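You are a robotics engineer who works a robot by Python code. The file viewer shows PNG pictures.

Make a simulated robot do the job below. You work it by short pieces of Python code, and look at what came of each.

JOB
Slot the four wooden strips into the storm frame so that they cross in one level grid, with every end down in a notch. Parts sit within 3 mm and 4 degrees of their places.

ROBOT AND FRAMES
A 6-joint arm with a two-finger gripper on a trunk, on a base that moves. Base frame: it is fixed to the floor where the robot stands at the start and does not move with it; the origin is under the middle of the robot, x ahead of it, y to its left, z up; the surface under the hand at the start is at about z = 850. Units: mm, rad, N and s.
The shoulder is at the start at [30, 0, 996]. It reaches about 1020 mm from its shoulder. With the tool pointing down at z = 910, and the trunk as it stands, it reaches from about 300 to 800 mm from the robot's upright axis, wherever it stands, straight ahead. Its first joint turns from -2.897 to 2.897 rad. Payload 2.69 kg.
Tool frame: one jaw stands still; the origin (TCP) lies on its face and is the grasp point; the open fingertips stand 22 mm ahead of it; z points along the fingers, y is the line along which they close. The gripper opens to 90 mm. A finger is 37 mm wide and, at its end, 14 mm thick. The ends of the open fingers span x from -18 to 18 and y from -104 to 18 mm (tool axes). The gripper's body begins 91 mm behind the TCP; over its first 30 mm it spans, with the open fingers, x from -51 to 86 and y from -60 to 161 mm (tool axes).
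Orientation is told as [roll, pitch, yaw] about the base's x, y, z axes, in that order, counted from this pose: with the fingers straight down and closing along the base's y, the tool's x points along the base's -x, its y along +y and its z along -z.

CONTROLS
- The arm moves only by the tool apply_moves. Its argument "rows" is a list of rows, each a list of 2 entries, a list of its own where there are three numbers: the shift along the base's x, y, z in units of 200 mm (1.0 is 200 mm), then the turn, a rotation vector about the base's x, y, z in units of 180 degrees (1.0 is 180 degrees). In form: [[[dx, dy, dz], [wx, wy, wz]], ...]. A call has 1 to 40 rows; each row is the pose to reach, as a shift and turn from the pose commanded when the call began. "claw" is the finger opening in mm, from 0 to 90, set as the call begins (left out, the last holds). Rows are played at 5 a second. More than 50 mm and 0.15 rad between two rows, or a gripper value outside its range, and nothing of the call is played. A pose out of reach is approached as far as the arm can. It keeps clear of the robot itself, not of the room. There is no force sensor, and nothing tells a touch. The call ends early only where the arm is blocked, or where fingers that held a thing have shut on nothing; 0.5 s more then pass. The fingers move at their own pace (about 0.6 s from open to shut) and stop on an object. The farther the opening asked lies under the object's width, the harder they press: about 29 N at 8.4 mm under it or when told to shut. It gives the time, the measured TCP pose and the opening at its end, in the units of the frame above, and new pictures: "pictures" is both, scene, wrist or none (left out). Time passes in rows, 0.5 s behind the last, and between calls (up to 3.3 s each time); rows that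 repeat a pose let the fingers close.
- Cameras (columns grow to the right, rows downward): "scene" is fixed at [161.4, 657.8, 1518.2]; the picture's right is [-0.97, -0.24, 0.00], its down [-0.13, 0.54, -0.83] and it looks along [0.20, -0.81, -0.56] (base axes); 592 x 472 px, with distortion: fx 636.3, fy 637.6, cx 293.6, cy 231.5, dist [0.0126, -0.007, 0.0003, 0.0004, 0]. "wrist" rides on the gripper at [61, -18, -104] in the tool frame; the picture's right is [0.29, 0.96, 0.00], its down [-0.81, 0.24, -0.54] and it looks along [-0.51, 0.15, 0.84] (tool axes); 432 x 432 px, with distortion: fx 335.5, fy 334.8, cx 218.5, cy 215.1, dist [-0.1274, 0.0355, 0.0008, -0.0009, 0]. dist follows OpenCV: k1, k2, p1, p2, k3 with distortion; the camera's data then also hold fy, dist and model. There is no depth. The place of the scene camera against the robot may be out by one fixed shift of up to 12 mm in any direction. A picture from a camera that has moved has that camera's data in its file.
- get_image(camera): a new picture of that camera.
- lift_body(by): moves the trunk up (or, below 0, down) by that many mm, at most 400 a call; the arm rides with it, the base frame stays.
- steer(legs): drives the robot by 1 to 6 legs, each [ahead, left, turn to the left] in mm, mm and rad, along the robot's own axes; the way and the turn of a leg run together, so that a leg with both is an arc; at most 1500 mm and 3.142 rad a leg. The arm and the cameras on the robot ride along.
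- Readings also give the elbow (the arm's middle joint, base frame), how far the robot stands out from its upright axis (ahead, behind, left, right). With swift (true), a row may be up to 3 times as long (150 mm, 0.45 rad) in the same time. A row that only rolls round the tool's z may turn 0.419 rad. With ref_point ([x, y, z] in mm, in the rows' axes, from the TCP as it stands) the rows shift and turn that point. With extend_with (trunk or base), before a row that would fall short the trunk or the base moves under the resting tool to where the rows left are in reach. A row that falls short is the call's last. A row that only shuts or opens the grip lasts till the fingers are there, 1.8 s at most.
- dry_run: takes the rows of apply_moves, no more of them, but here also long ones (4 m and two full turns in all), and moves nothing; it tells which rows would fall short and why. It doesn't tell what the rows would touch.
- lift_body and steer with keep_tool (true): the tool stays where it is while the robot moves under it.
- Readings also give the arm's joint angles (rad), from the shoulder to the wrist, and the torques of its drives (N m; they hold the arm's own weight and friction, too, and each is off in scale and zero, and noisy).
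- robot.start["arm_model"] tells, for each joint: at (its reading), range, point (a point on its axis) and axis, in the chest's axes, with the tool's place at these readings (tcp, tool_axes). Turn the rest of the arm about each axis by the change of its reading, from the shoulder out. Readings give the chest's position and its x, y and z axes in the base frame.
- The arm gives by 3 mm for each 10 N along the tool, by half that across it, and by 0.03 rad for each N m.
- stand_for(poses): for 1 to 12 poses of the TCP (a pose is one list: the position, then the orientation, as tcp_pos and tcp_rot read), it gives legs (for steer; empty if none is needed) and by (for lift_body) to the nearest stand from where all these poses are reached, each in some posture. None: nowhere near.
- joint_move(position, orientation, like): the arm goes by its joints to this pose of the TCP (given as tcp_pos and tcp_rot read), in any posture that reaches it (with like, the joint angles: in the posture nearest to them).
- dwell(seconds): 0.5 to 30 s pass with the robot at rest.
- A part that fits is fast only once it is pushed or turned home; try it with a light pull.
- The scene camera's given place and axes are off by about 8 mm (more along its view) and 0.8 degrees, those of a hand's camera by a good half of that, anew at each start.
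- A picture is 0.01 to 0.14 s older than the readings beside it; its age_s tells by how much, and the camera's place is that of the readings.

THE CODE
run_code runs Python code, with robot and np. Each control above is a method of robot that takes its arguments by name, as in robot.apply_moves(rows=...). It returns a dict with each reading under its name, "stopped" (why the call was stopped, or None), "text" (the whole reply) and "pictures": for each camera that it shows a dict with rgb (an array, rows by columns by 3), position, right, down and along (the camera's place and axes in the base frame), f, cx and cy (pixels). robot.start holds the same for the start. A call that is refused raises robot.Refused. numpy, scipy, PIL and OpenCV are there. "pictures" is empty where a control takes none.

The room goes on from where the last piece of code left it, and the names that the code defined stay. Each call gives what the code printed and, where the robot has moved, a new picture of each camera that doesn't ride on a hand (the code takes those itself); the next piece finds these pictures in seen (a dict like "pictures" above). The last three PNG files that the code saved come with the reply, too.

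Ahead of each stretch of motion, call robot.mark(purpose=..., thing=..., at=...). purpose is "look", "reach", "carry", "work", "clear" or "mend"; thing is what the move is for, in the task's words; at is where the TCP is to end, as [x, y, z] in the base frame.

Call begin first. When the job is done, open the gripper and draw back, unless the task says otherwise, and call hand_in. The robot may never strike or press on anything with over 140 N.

Request:
begin()

```text
The code runs in /workdir/runs/start0.
time: 0.0
tcp_pos: [289.3, -307.3, 1139.5]
tcp_rot: [0.0, 0.002, 0.001]
opening: 90.1
joint angles: [0.869, -0.038, 0.0, 1.778, -0.002, 1.401, -0.867]
joint torques: [-0.29, -12.85, -0.53, -10.15, 0.0, 0.04, 0.16]
elbow: [44.6, -16.6, 1403.0]
trunk travel left (down, up): [-65.0, 475.0]
robot x, y, heading: [2.0, -0.6, -0.001]
stands out: [368.0, 270.0, 270.0, 414.0]
chest position: [0.5, -0.6, 995.7]
chest axes: [[1.0, 0.0, -0.0013], [0.0, 1.0, 0.0011], [0.0013, -0.0011, 1.0]]
at 0 s; pictures: scene
```

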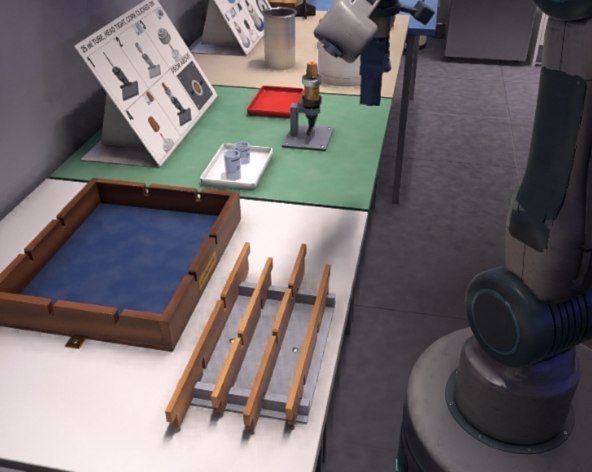

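```python
import numpy as np, cv2
from PIL import Image
print(robot.start.keys())
print(robot.start['text'])
print(robot.start['arm_model'])
s=robot.get_image(camera='scene'); w=robot.get_image(camera='wrist')
S0=s['pictures']['scene']; W0=w['pictures']['wrist']
for p in (S0,W0): print({k:v for k,v in p.items() if k!='rgb'})
Image.fromarray(S0['rgb']).resize((592*2,472*2),Image.LANCZOS).save('s.png')
Image.fromarray(S0['rgb'][160:450,0:360]).resize((360*4,290*4),Image.LANCZOS).save('s2.png')
Image.fromarray(W0['rgb']).resize((864,864),Image.LANCZOS).save('w.png')
```

```text
dict_keys(['stopped', 'text', 'time', 'tcp_pos', 'tcp_rot', 'opening', 'joint angles', 'joint torques', 'elbow', 'trunk travel left (down, up)', 'robot x, y, heading', 'stands out', 'chest position', 'chest axes', 'pictures', 'arm_model'])
time: 0.0
tcp_pos: [289.3, -307.3, 1139.5]
tcp_rot: [0.0, 0.002, 0.001]
opening: 90.1
joint angles: [0.869, -0.038, 0.0, 1.778, -0.002, 1.401, -0.867]
joint torques: [-0.29, -12.85, -0.53, -10.15, 0.0, 0.04, 0.16]
elbow: [44.6, -16.6, 1403.0]
trunk travel left (down, up): [-65.0, 475.0]
robot x, y, heading: [2.0, -0.6, -0.001]
stands out: [368.0, 270.0, 270.0, 414.0]
chest position: [0.5, -0.6, 995.7]
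chest axes: [[1.0, 0.0, -0.0013], [0.0, 1.0, 0.0011], [0.0013, -0.0011, 1.0]]
{'at': [0.86865, -0.03857, 0.0, 1.77832, -0.00122, 1.4008, -0.86795], 'range': [[-2.86234, 2.86234], [-1.46608, 2.05949], [0.0, 0.0], [0.03491, 2.56563], [-2.86234, 2.86234], [-2.00713, 2.00713], [-3.00197, 3.00197]], 'point': [[28.9, 0.9, -172.4], [28.7, 1.1, 0.7], [25.5, 4.8, 122.3], [43.6, -16.8, 407.6], [124.2, -112.0, 426.6], [286.3, -303.6, 384.2], [286.4, -303.8, 314.2]], 'axis': [[0.0013, -0.0011, -1.0], [0.7634, 0.6459, 0.0003], [0.0, 0.0, 0.0], [0.7634, 0.6459, 0.0003], [0.6369, -0.7527, -0.1665], [0.7633, 0.6461, -0.0009], [0.0011, -0.0027, -1.0]], 'slides': [False, False, False, False, False, False, False], 'tcp': [286.6, -304.2, 146.2], 'tool_axes': [[-1.0, 0.0005, -0.0011], [0.0005, 1.0, -0.0027], [0.0011, -0.0027, -1.0]]}
{'position': array([ 161.4,  657.8, 1518.2]), 'right': array([-0.9708, -0.2397,  0.    ]), 'down': array([-0.1338,  0.5418, -0.8298]), 'along': array([ 0.1989, -0.8056, -0.5581]), 'f': 636.3, 'cx': 293.6, 'cy': 231.5, 'fy': 637.6, 'dist': array([ 0.0126, -0.007 ,  0.0003,  0.0004,  0.    ]), 'model': 'radial', 'age_s': 0.091}
{'position': array([ 229.5, -324.6, 1243.7]), 'right': array([-2.893e-01,  9.572e-01,  6.000e-04]), 'down': array([0.8085, 0.244 , 0.5355]), 'along': array([ 0.5125,  0.1553, -0.8445]), 'f': 335.5, 'cx': 218.5, 'cy': 215.1, 'fy': 334.8, 'dist': array([-0.1274,  0.0355,  0.0008, -0.0009,  0.    ]), 'model': 'radial', 'age_s': 0.107}
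at 0 s; pictures: s.png, s2.png, w.png
```

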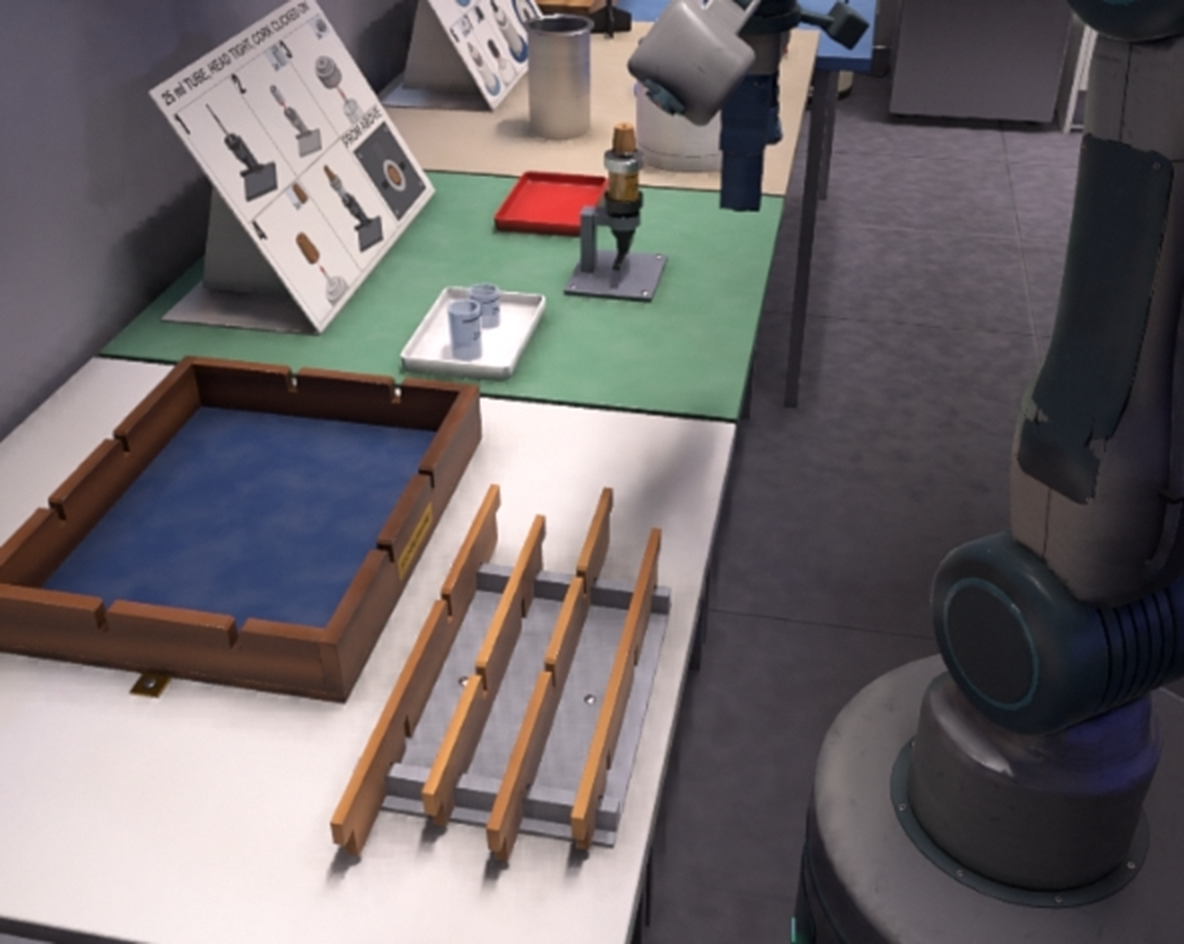

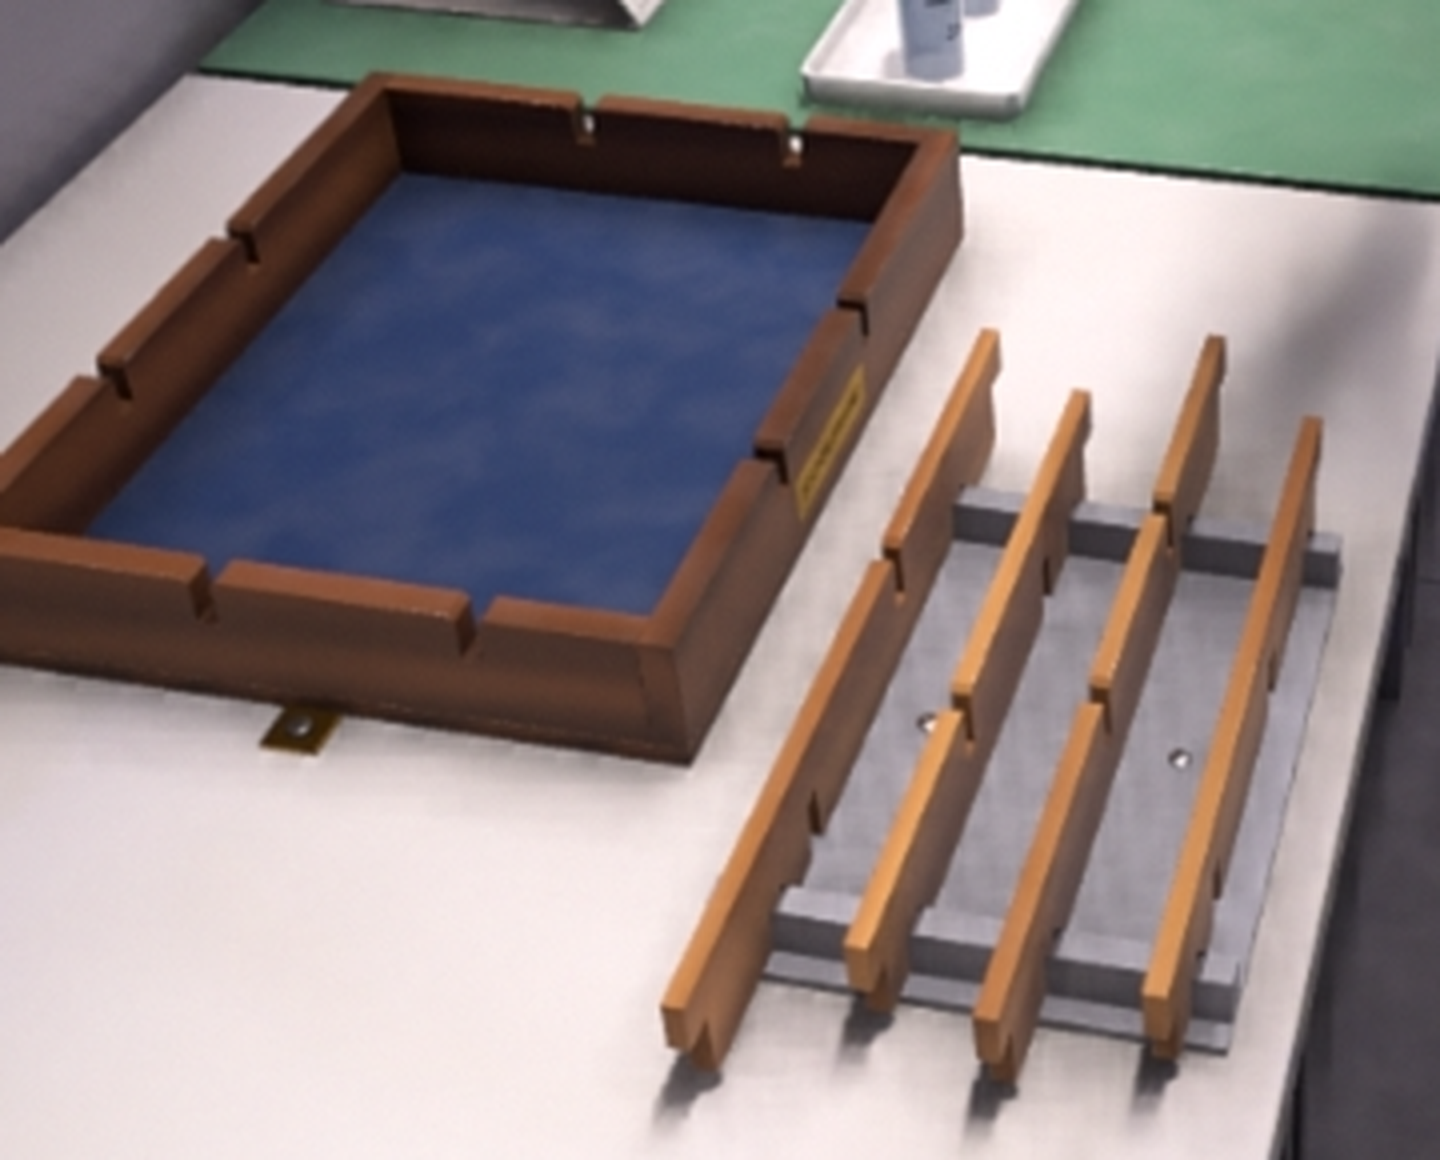

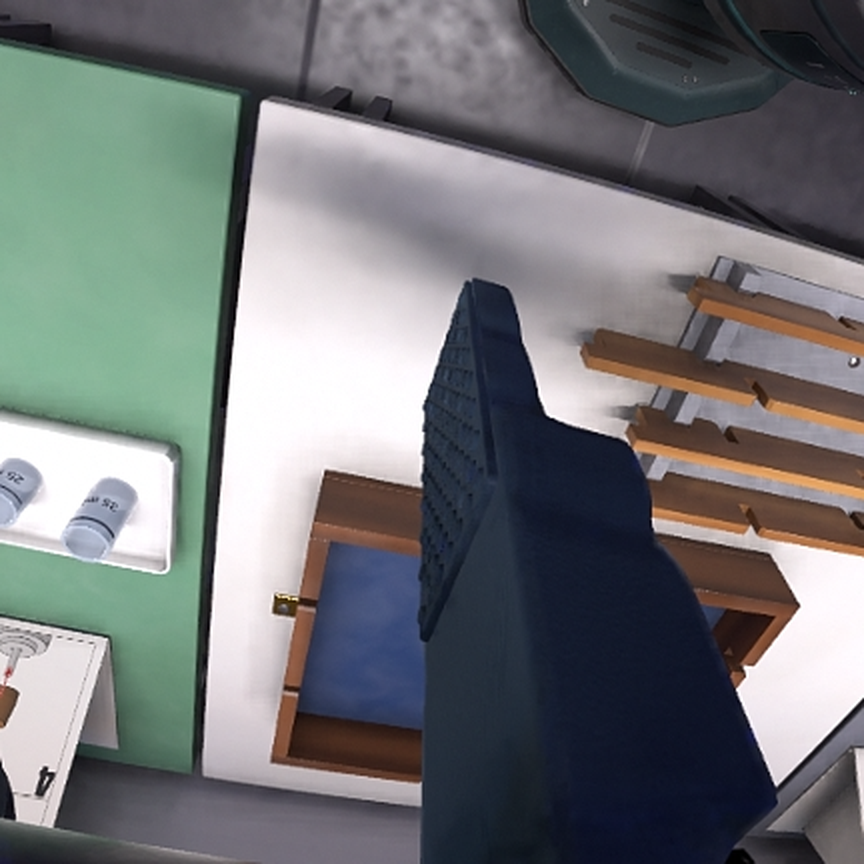

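```python
def grab(cam,n=6):
    ps=[robot.get_image(camera=cam)['pictures'][cam] for _ in range(n)]
    p=dict(ps[-1]); p['rgb']=np.mean([q['rgb'].astype(float) for q in ps],0)
    p['sd']=np.std([q['rgb'].astype(float) for q in ps],0).mean()
    return p
def KK(p): return np.array([[p['f'],0,p['cx']],[0,p['fy'],p['cy']],[0,0,1.]])
def RR(p):
    R=np.array([p['right'],p['down'],p['along']],float); u,_,vt=np.linalg.svd(R); return u@vt
def ray(p,uv):
    n=cv2.undistortPointsIter(np.array(uv,float).reshape(-1,1,2),KK(p),np.array(p['dist'],float),None,None,(3,50,1e-9)).reshape(-1,2)
    d=np.c_[n,np.ones(len(n))]@RR(p); return d/np.linalg.norm(d,axis=1,keepdims=True)
def onz(p,uv,z):
    d=ray(p,uv); o=np.array(p['position'],float); return o+d*((z-o[2])/d[:,2])[:,None]
def proj(p,X):
    X=np.array(X,float).reshape(-1,3); c=(X-p['position'])@RR(p).T
    x=c[:,0]/c[:,2]; y=c[:,1]/c[:,2]; k1,k2,p1,p2,k3=p['dist']; r=x*x+y*y; s=1+k1*r+k2*r*r
    xd=x*s+2*p1*x*y+p2*(r+2*x*x); yd=y*s+p1*(r+2*y*y)+2*p2*x*y
    return np.c_[p['f']*xd+p['cx'],p['fy']*yd+p['cy']]
from PIL import ImageDraw
def crop(p,x0,y0,x1,y1,k,name,pts=None,segs=None,gamma=1.0,grid=10):
    a=np.clip(p['rgb'],0,255)[y0:y1,x0:x1].astype(np.float32)
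    a=255*(a/255)**gamma
    a=cv2.resize(a,None,fx=k,fy=k,interpolation=cv2.INTER_CUBIC)
    im=Image.fromarray(np.clip(a,0,255).astype(np.uint8)); d=ImageDraw.Draw(im)
    T=lambda u,v:((u-x0+.5)*k-.5,(v-y0+.5)*k-.5)
    if grid:
        for u in range(-(-x0//grid)*grid,x1,grid):
            X=T(u,0)[0]; d.line([X,0,X,8],fill=(255,255,0)); d.text((X+2,8),str(u),fill=(255,255,0))
            for v in range(-(-y0//grid)*grid,y1,grid):
                X,Y=T(u,v); d.ellipse([X-1,Y-1,X+1,Y+1],fill=(0,255,255))
        for v in range(-(-y0//grid)*grid,y1,grid):
            Y=T(0,v)[1]; d.line([0,Y,8,Y],fill=(255,255,0)); d.text((10,Y-5),str(v),fill=(255,255,0))
    if pts is not None:
        for u,v in pts:
            X,Y=T(u,v); d.ellipse([X-2,Y-2,X+2,Y+2],outline=(0,255,0))
    if segs is not None:
        for A,B in segs:
            q=proj(p,np.linspace(A,B,12)); d.line([T(*t) for t in q],fill=(0,255,0))
    im.save(name)
S0=grab('scene',10); W0=grab('wrist',10); print(S0['sd'],W0['sd'])
crop(S0,155,330,325,440,8,'a.png',gamma=.8)
crop(S0,200,235,345,345,9,'b.png',gamma=.8)
crop(W0,280,120,432,290,7,'c.png',gamma=.8)
print(robot.get_image(camera='scene')['text'])
```

```text
0.7143082983248793 3.928722725877467
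taken
at 0 s; pictures: a.png, b.png, c.png
```

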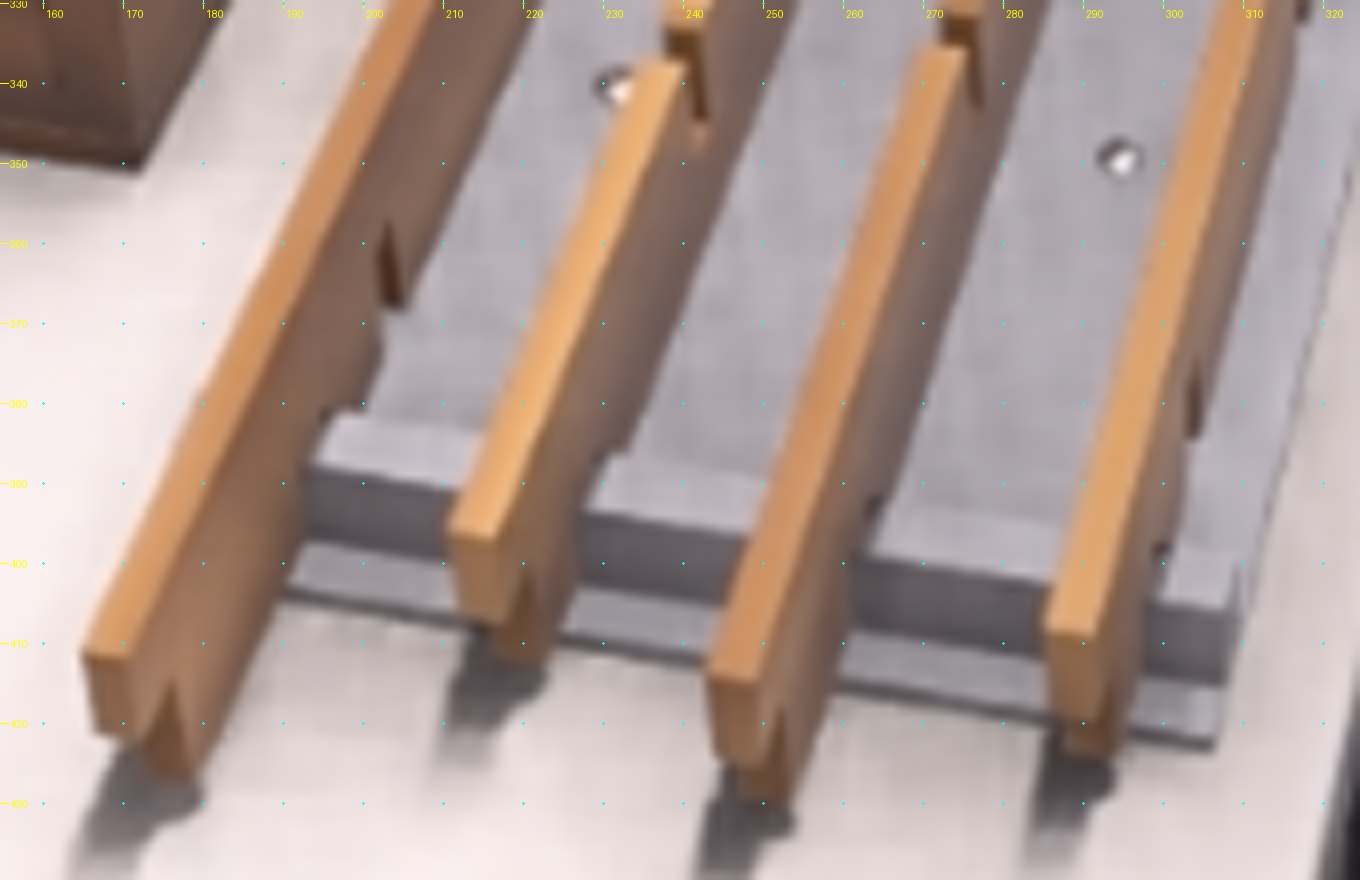

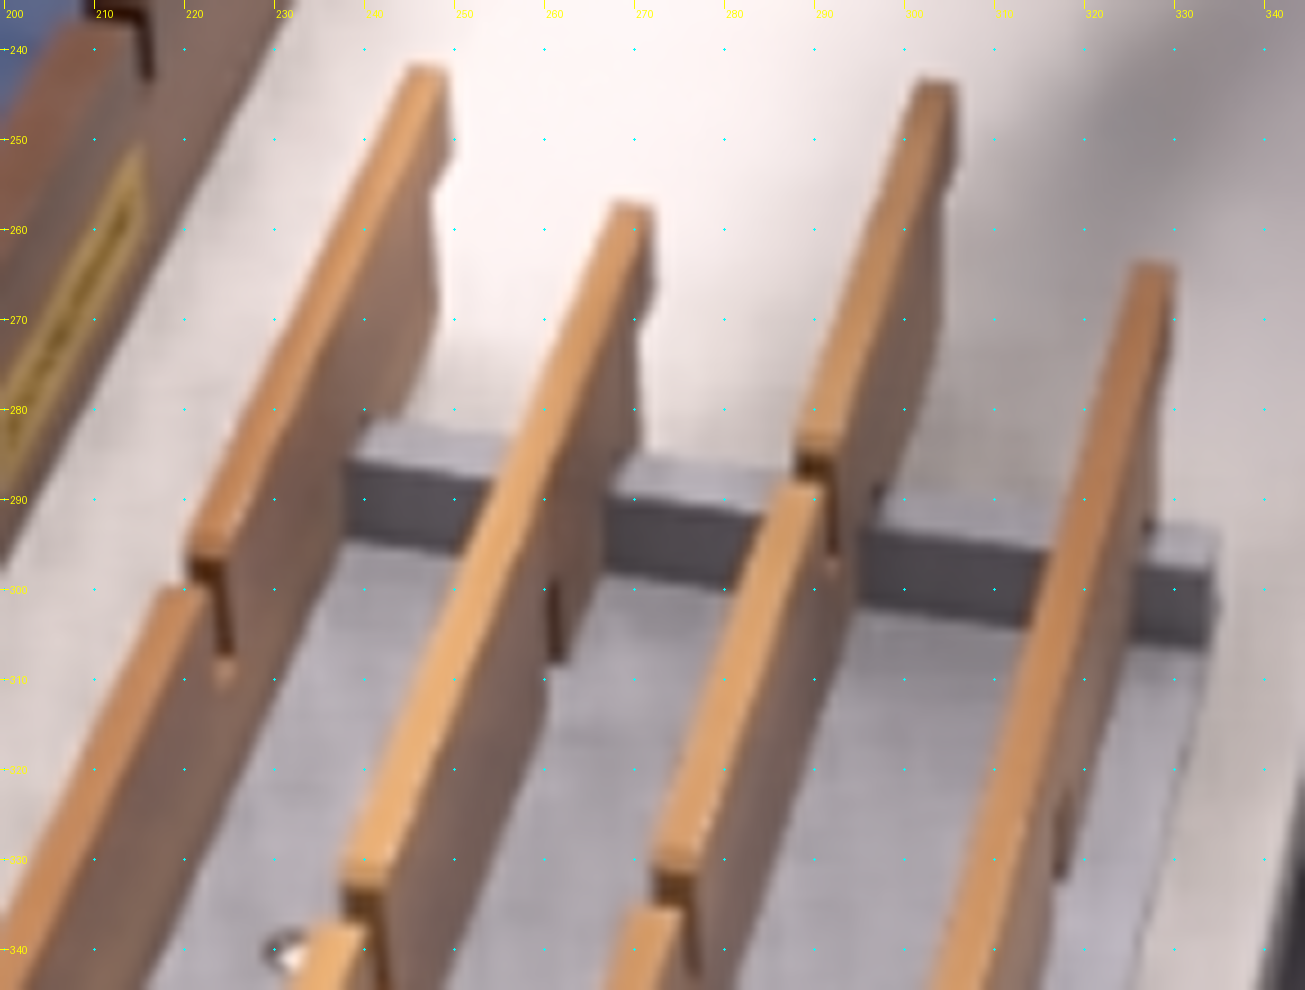

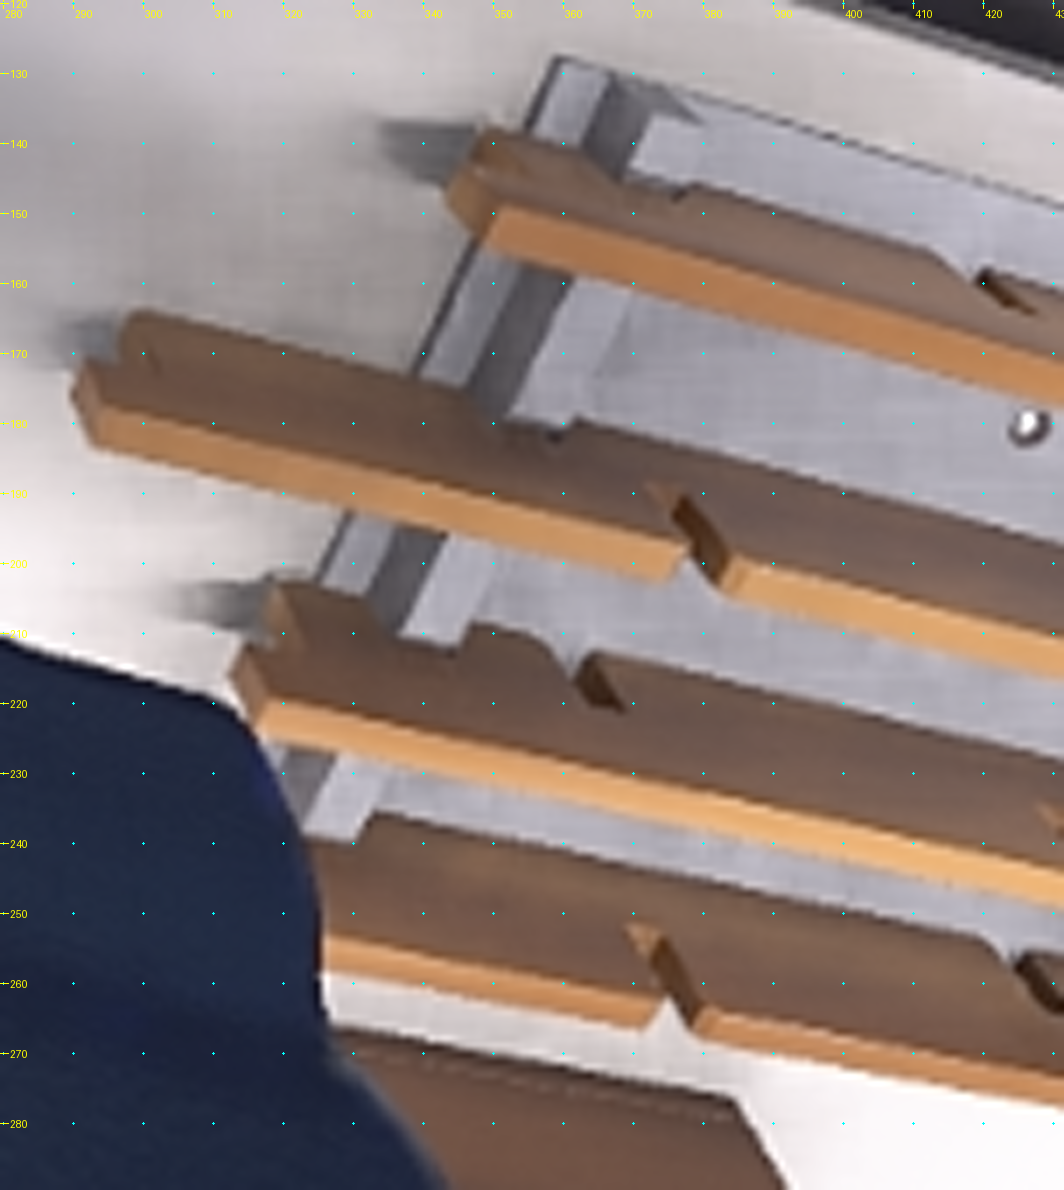

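```python
crop(S0,0,255,210,360,7,'a.png',gamma=.7)
crop(S0,15,170,250,285,6,'b.png',gamma=.7)
crop(W0,125,225,410,400,5,'c.png',gamma=.7)
```

```text
at 0 s; pictures: a.png, b.png, c.png
```

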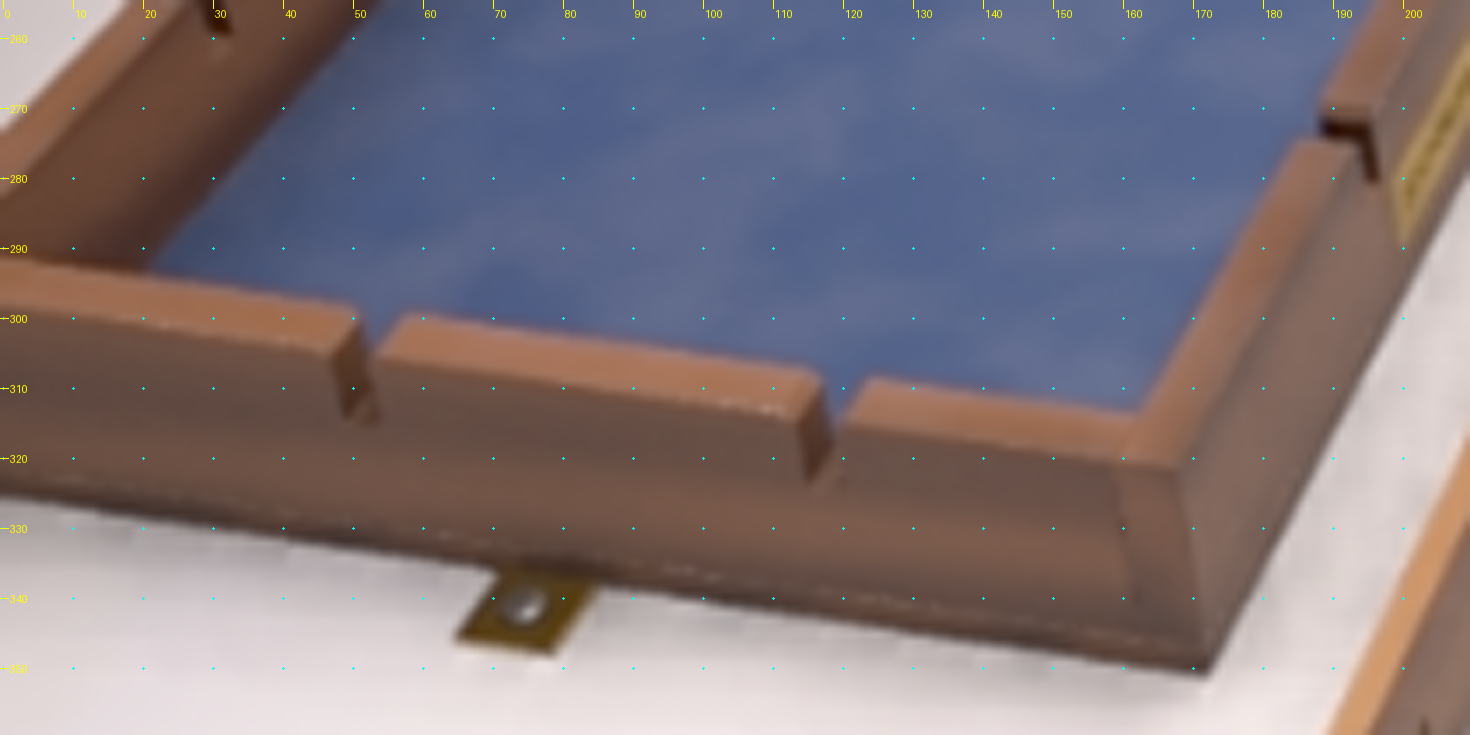

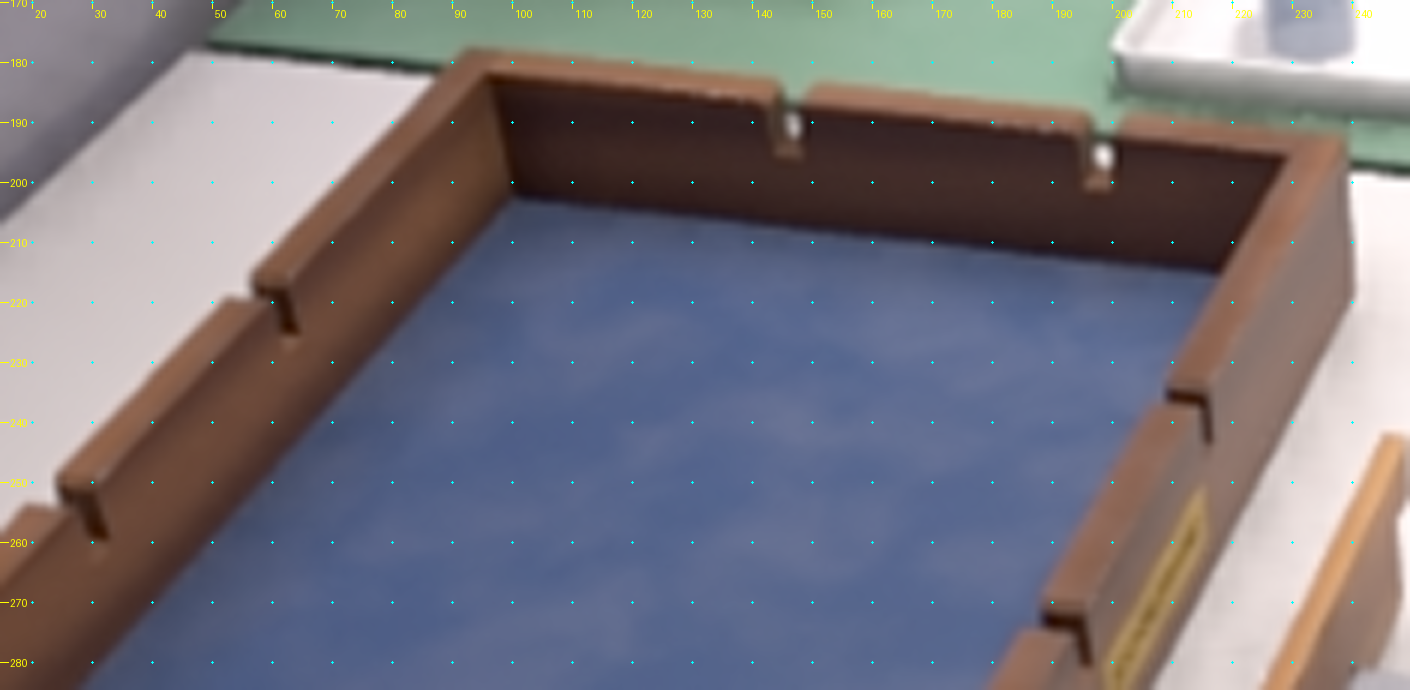

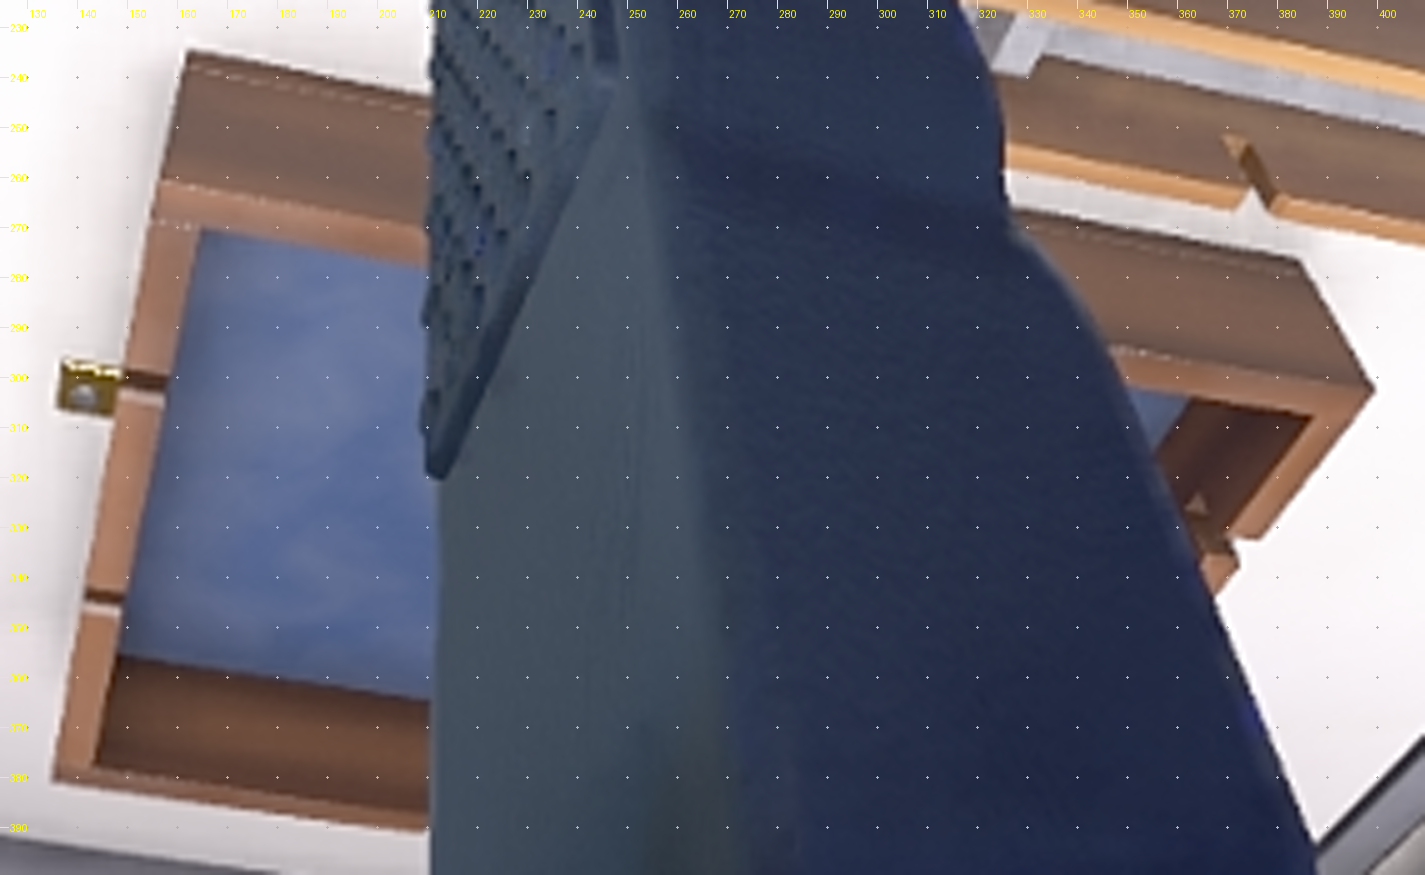

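```python
def tri(obs):
    A=np.zeros((3,3));b=np.zeros(3);L=[]
    for p,uv in obs:
        d=ray(p,[uv])[0];M=np.eye(3)-np.outer(d,d);A+=M;b+=M@p['position'];L.append((M,p['position']))
    X=np.linalg.solve(A,b); return X,[np.linalg.norm(M@(X-o)) for M,o in L]
np.set_printoptions(precision=1,suppress=True,linewidth=150)
pairs={'near-y top':((238.7,192.5),(156.8,260.5)),'near-y bot':((240.3,219),(162.2,234.2)),'near+y top':((167.3,321.3),(399.6,302.5)),'near+y bot':((172.3,351.2),(384.4,276.2)),
'far-y top':((92,177.5),(134.8,380.8)),'Cend':((303.7,243.3),(293.6,180.7)),'Dend':((327.8,263.7),(350,152)),'Bend':((269.8,257),(316.7,222)),'Cslot':((289.5,286.3),(379.5,200.7)),'screw':((294.6,349.5),(426.5,180.5))}
for k,(a,b) in pairs.items(): print(k,*tri([(S0,a),(W0,b)]))
print('strips')
for k,uv in {'A':[(247,241.8),(221,297.3),(167.8,411.5)],'B':[(269.8,257),(238.6,334),(213.7,396.5)],'C':[(303.7,243.3),(289.5,286.3),(273.5,332.5),(246,414.4)],'D':[(327.8,263.7),(288.4,408.6)]}.items():
    X=onz(S0,uv,890); print(k,X,np.linalg.norm(X-X[0],axis=1))
print(onz(S0,[(238.7,192.5),(167.3,321.3),(92,177.5),(198.3,190),(146.2,185),(118.3,311),(52,302),(211.5,236),(190,272.5),(57,217.5),(25,251.5)],905))
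```

```text
near-y top [ 511.7 -319.1  915.4] [np.float64(4.204041597576986), np.float64(4.204041597577041)]
near-y bot [ 512.6 -320.2  856. ] [np.float64(5.005384087253294), np.float64(5.0053840872533195)]
near+y top [500.2  40.8 908.8] [np.float64(2.0342658542726464), np.float64(2.034265854272606)]
near+y bot [499.8  40.7 850.7] [np.float64(2.563600923517908), np.float64(2.5636009235178587)]
far-y top [ 804.8 -305.2  914.5] [np.float64(2.1023351638485064), np.float64(2.1023351638485774)]
Cend [ 359.5 -195.9  907.8] [np.float64(5.201296838053557), np.float64(5.201296838053523)]
Dend [ 309.3 -150.   906.9] [np.float64(5.179330551302834), np.float64(5.179330551303074)]
Bend [ 403.7 -146.   907.1] [np.float64(4.429155358240131), np.float64(4.429155358240351)]
Cslot [355.1 -83.5 903.9] [np.float64(4.5000268292552015), np.float64(4.500026829255138)]
screw [326.5  -0.8 855.2] [np.float64(4.108893692019519), np.float64(4.108893692019461)]
strips
A [[ 455.8 -198.8  890. ]
 [ 450.1  -47.2  890. ]
 [ 441.3  177.5  890. ]] [  0.  151.8 376.6]
B [[ 405.6 -165.6  890. ]
 [ 398.8   23.8  890. ]
 [ 394.1  141.1  890. ]] [  0.  189.5 306.9]
C [[ 359.7 -217.9  890. ]
 [ 354.7  -98.3  890. ]
 [ 351.3    8.9  890. ]
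 [ 345.4  158.6  890. ]] [  0.  119.8 226.9 376.7]
D [[ 308.  -170.5  890. ]
 [ 296.7  137.2  890. ]] [  0.  307.9]
[[ 513.  -331.   905. ]
 [ 500.    38.3  905. ]
 [ 812.  -317.   905. ]
 [ 590.8 -321.4  905. ]
 [ 695.6 -315.3  905. ]
 [ 578.1   34.7  905. ]
 [ 682.7   39.6  905. ]
 [ 512.9 -180.4  905. ]
 [ 510.8  -76.1  905. ]
 [ 800.2 -169.6  905. ]
 [ 795.5  -64.2  905. ]]
at 0 s; pictures: none, as the robot has not moved
```

```python
from scipy.spatial.transform import Rotation as Rot
from scipy.interpolate import CubicSpline, PchipInterpolator
R0=np.diag([-1.,1,-1])
def Rt(rpy): return Rot.from_euler('xyz',rpy).as_matrix()@R0
cmd=np.r_[robot.start['tcp_pos'],robot.start['tcp_rot']].astype(float)
last=robot.start
def mkrows(poses):
    Rc=Rot.from_euler('xyz',cmd[3:])
    return [[((p[:3]-cmd[:3])/200).tolist(),((Rot.from_euler('xyz',p[3:])*Rc.inv()).as_rotvec()/np.pi).tolist()] for p in poses]
def path(wps,v=40,w=0.13,ease=True):
    P=np.array([cmd]+[np.array(q,float) for q in wps])
    d=np.maximum(np.linalg.norm(np.diff(P[:,:3],axis=0),axis=1)/v,np.linalg.norm(np.diff(P[:,3:],axis=0),axis=1)/w)+1e-6
    t=np.r_[0,np.cumsum(d)]; Q=PchipInterpolator(t,P)(np.linspace(0,t[-1],600))
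    d=np.maximum(np.linalg.norm(np.diff(Q[:,:3],axis=0),axis=1)/v,np.linalg.norm(np.diff(Q[:,3:],axis=0),axis=1)/w)+1e-9
    s=np.r_[0,np.cumsum(d)]
    n=1
    while True:
        wt=np.array([min(1,(i+.8)/2,(n-i-.4)/2) if ease else 1 for i in range(n)])
        if wt.sum()>=s[-1]: break
        n+=1
    u=np.cumsum(wt)/wt.sum()*s[-1]
    return [np.array([np.interp(x,s,Q[:,j]) for j in range(6)]) for x in u]
LOG=[]
def go(wps,claw=None,v=40,w=0.13,dry=False):
    global cmd,last
    ps=path(wps,v,w); rows=mkrows(ps)
    if dry: print(len(rows),robot.dry_run(rows=rows)['text']); return
    kw={} if claw is None else {'claw':claw}
    r=robot.apply_moves(rows=rows,**kw); cmd=ps[-1].copy(); last=r; LOG.append((cmd.copy(),r))
    print(len(rows),'rows; stopped',r['stopped'],'| cmd',cmd[:3],np.round(cmd[3:],4).tolist(),'| tcp',r['tcp_pos'],list(map(float,r['tcp_rot'])),'open',r['opening'])
    print('  q',list(map(float,r['joint angles'])),'tau',list(map(float,r['joint torques'])),'chest',r['chest position'])
    return r
V=[dict(w=W0,s=S0,r=robot.start,tag='start')]
def snap(tag):
    V.append(dict(w=grab('wrist',8),s=grab('scene',4),r=last,tag=tag,cmd=cmd.copy()))
    crop(V[-1]['w'],0,0,432,432,3,'w.png',gamma=.8,grid=20); print('view',len(V)-1)
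D=np.pi/180
go([[303,-190,1130,0,0,-15*D],[325,-75,1085,0,0,-45*D],[362,-25,990,0,0,-88*D],[362,-25,900,0,0,-88*D]],dry=True)
robot.mark(purpose='reach',thing='long wooden strip with two top slots',at=[358,-25,900])
go([[303,-190,1130,0,0,-15*D]]); snap('in1')
```

```text
17 every row is in reach
5 rows; stopped None | cmd [ 303. -190. 1130.] [0.0, 0.0, -0.2618] | tcp [301.4, -186.5, 1131.4] [0.0, -0.001, -0.261] open 90.1
  q [0.604, -0.211, 0.0, 1.97, 0.002, 1.381, -0.342] tau [-0.26, -8.31, -0.42, -10.19, -0.04, -0.06, 0.14] chest [0.5, 0.1, 995.3]
view 1
at 2 s; pictures: scene, w.png
```

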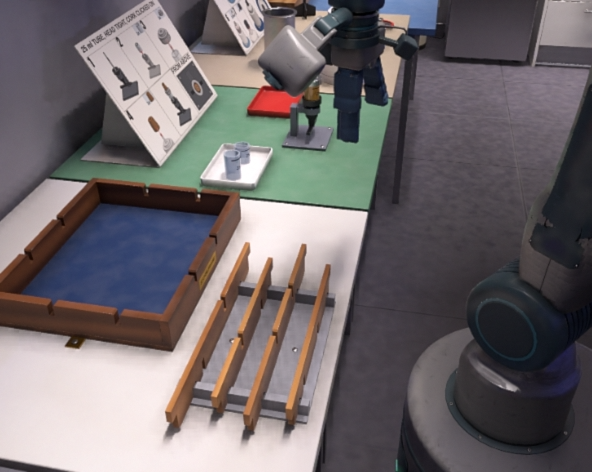

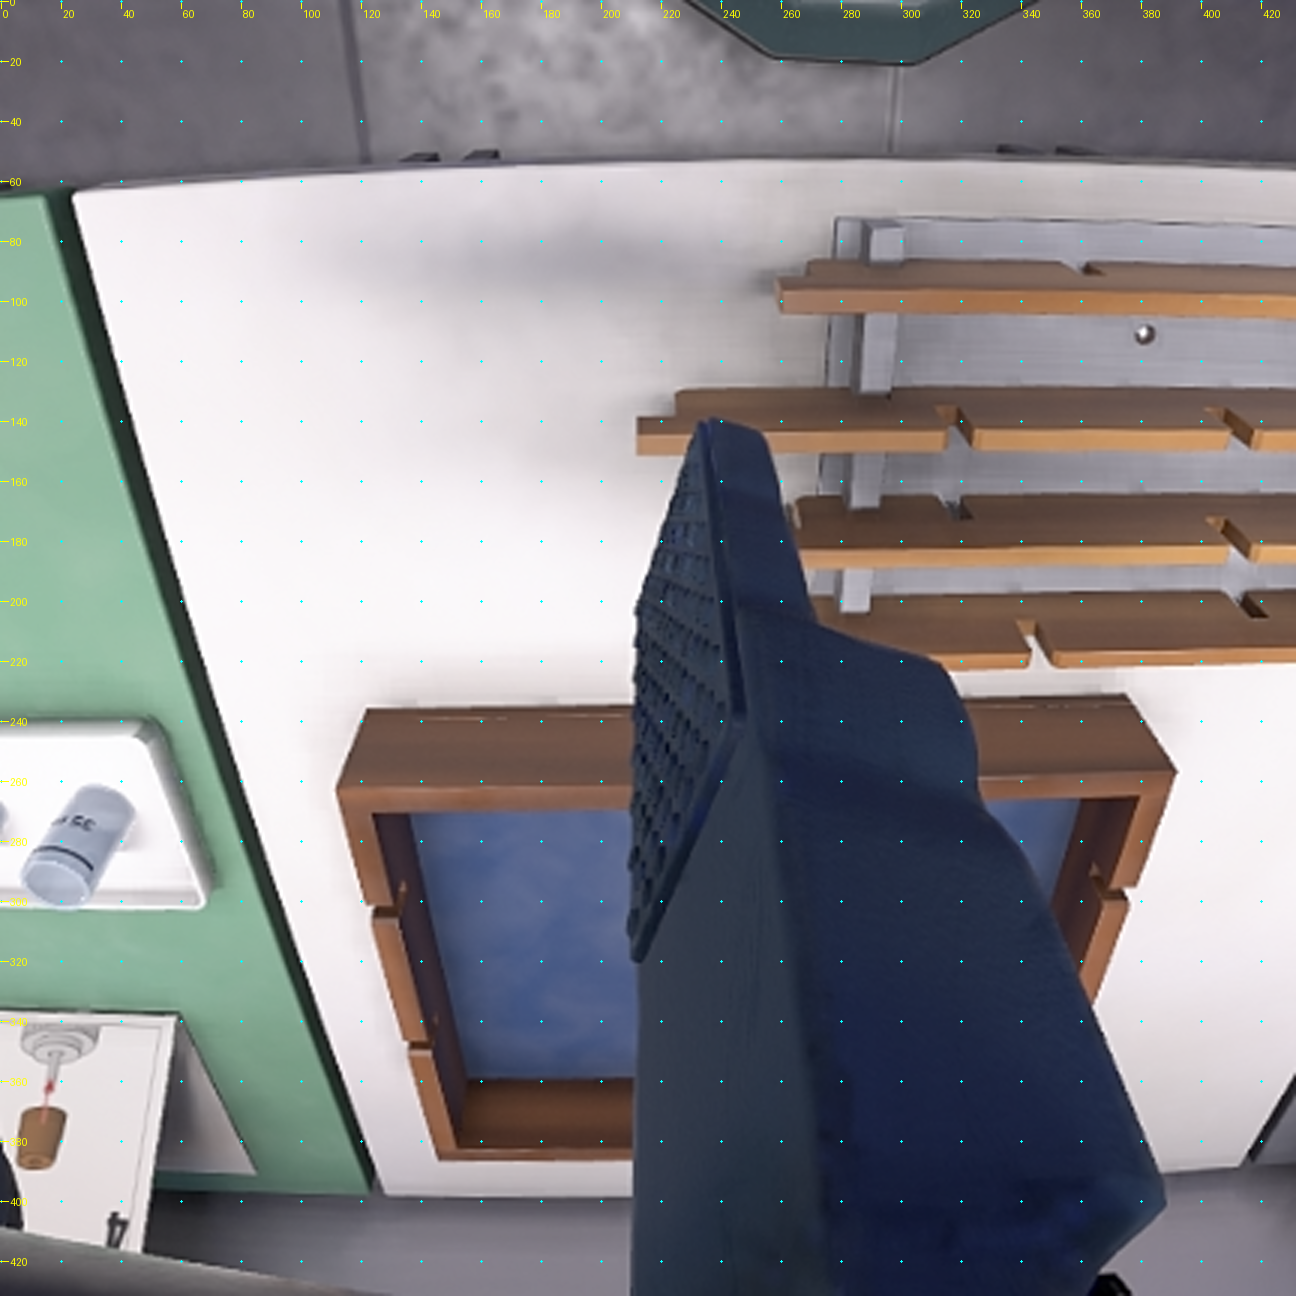

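```python
go([[322,-60,1090,0,0,-42*D]]); snap('in2')
for v in V: print(v['w']['position'],v['r']['tcp_pos'],(v['w']['position']-v['r']['tcp_pos'])@Rt(v['r']['tcp_rot']), np.round(RR(v['w'])@Rt(v['r']['tcp_rot']),4).tolist())
```

```text
6 rows; stopped None | cmd [ 322.  -60. 1090.] [0.0, 0.0, -0.733] | tcp [322.7, -57.9, 1092.0] [-0.003, -0.003, -0.732] open 90.1
  q [0.188, -0.281, 0.0, 2.133, -0.005, 1.286, 0.545] tau [0.31, -6.84, -0.39, -9.84, 0.01, -0.12, 0.15] chest [0.5, 0.4, 995.3]
view 2
[ 229.5 -324.6 1243.7] [289.3, -307.3, 1139.5] [  60.   -17.2 -104.1] [[0.2883, 0.9575, 0.0], [-0.8077, 0.2432, -0.5371], [-0.5143, 0.1548, 0.8435]]
[ 239.1 -186.7 1235.6] [301.4, -186.5, 1131.4] [  60.   -16.3 -104.3] [[0.2852, 0.9585, -0.0001], [-0.8093, 0.2408, -0.5358], [-0.5135, 0.1528, 0.8443]]
[ 265.9  -29.1 1195.7] [322.7, -57.9, 1092.0] [  61.2  -16.9 -103.8] [[0.2878, 0.9577, -0.0001], [-0.8084, 0.2429, -0.5361], [-0.5134, 0.1543, 0.8442]]
at 4 s; pictures: scene, w.png
```

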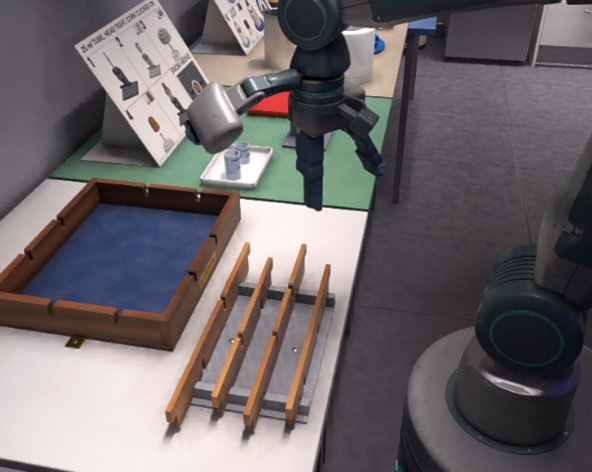

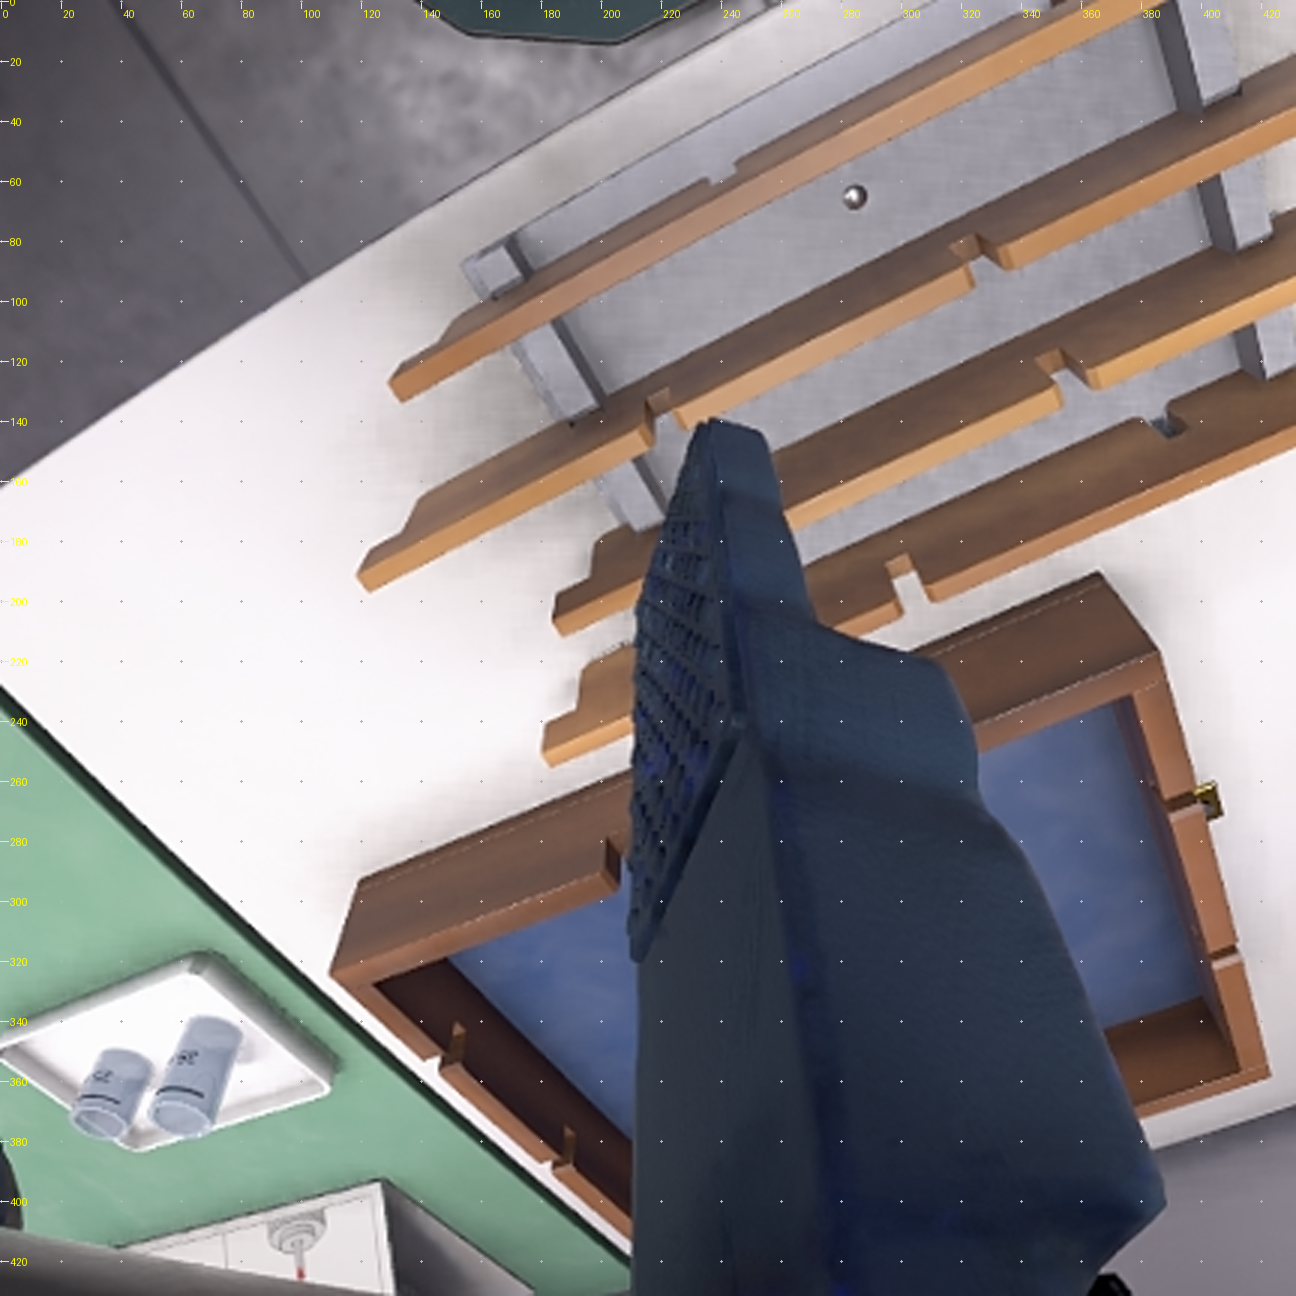

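```python
go([[358,-15,975,0,0,-88*D]],claw=24); snap('preC')
```

```text
8 rows; stopped None | cmd [358. -15. 975.] [0.0, 0.0, -1.5359] | tcp [356.2, -12.6, 977.2] [-0.004, -0.003, -1.536] open 24.4
  q [0.037, -0.098, 0.0, 2.295, -0.002, 0.946, 1.501] tau [-0.42, -9.52, -0.35, -9.15, -0.13, -0.02, 0.18] chest [1.0, 0.4, 995.3]
view 3
at 6 s; pictures: scene, w.png
```

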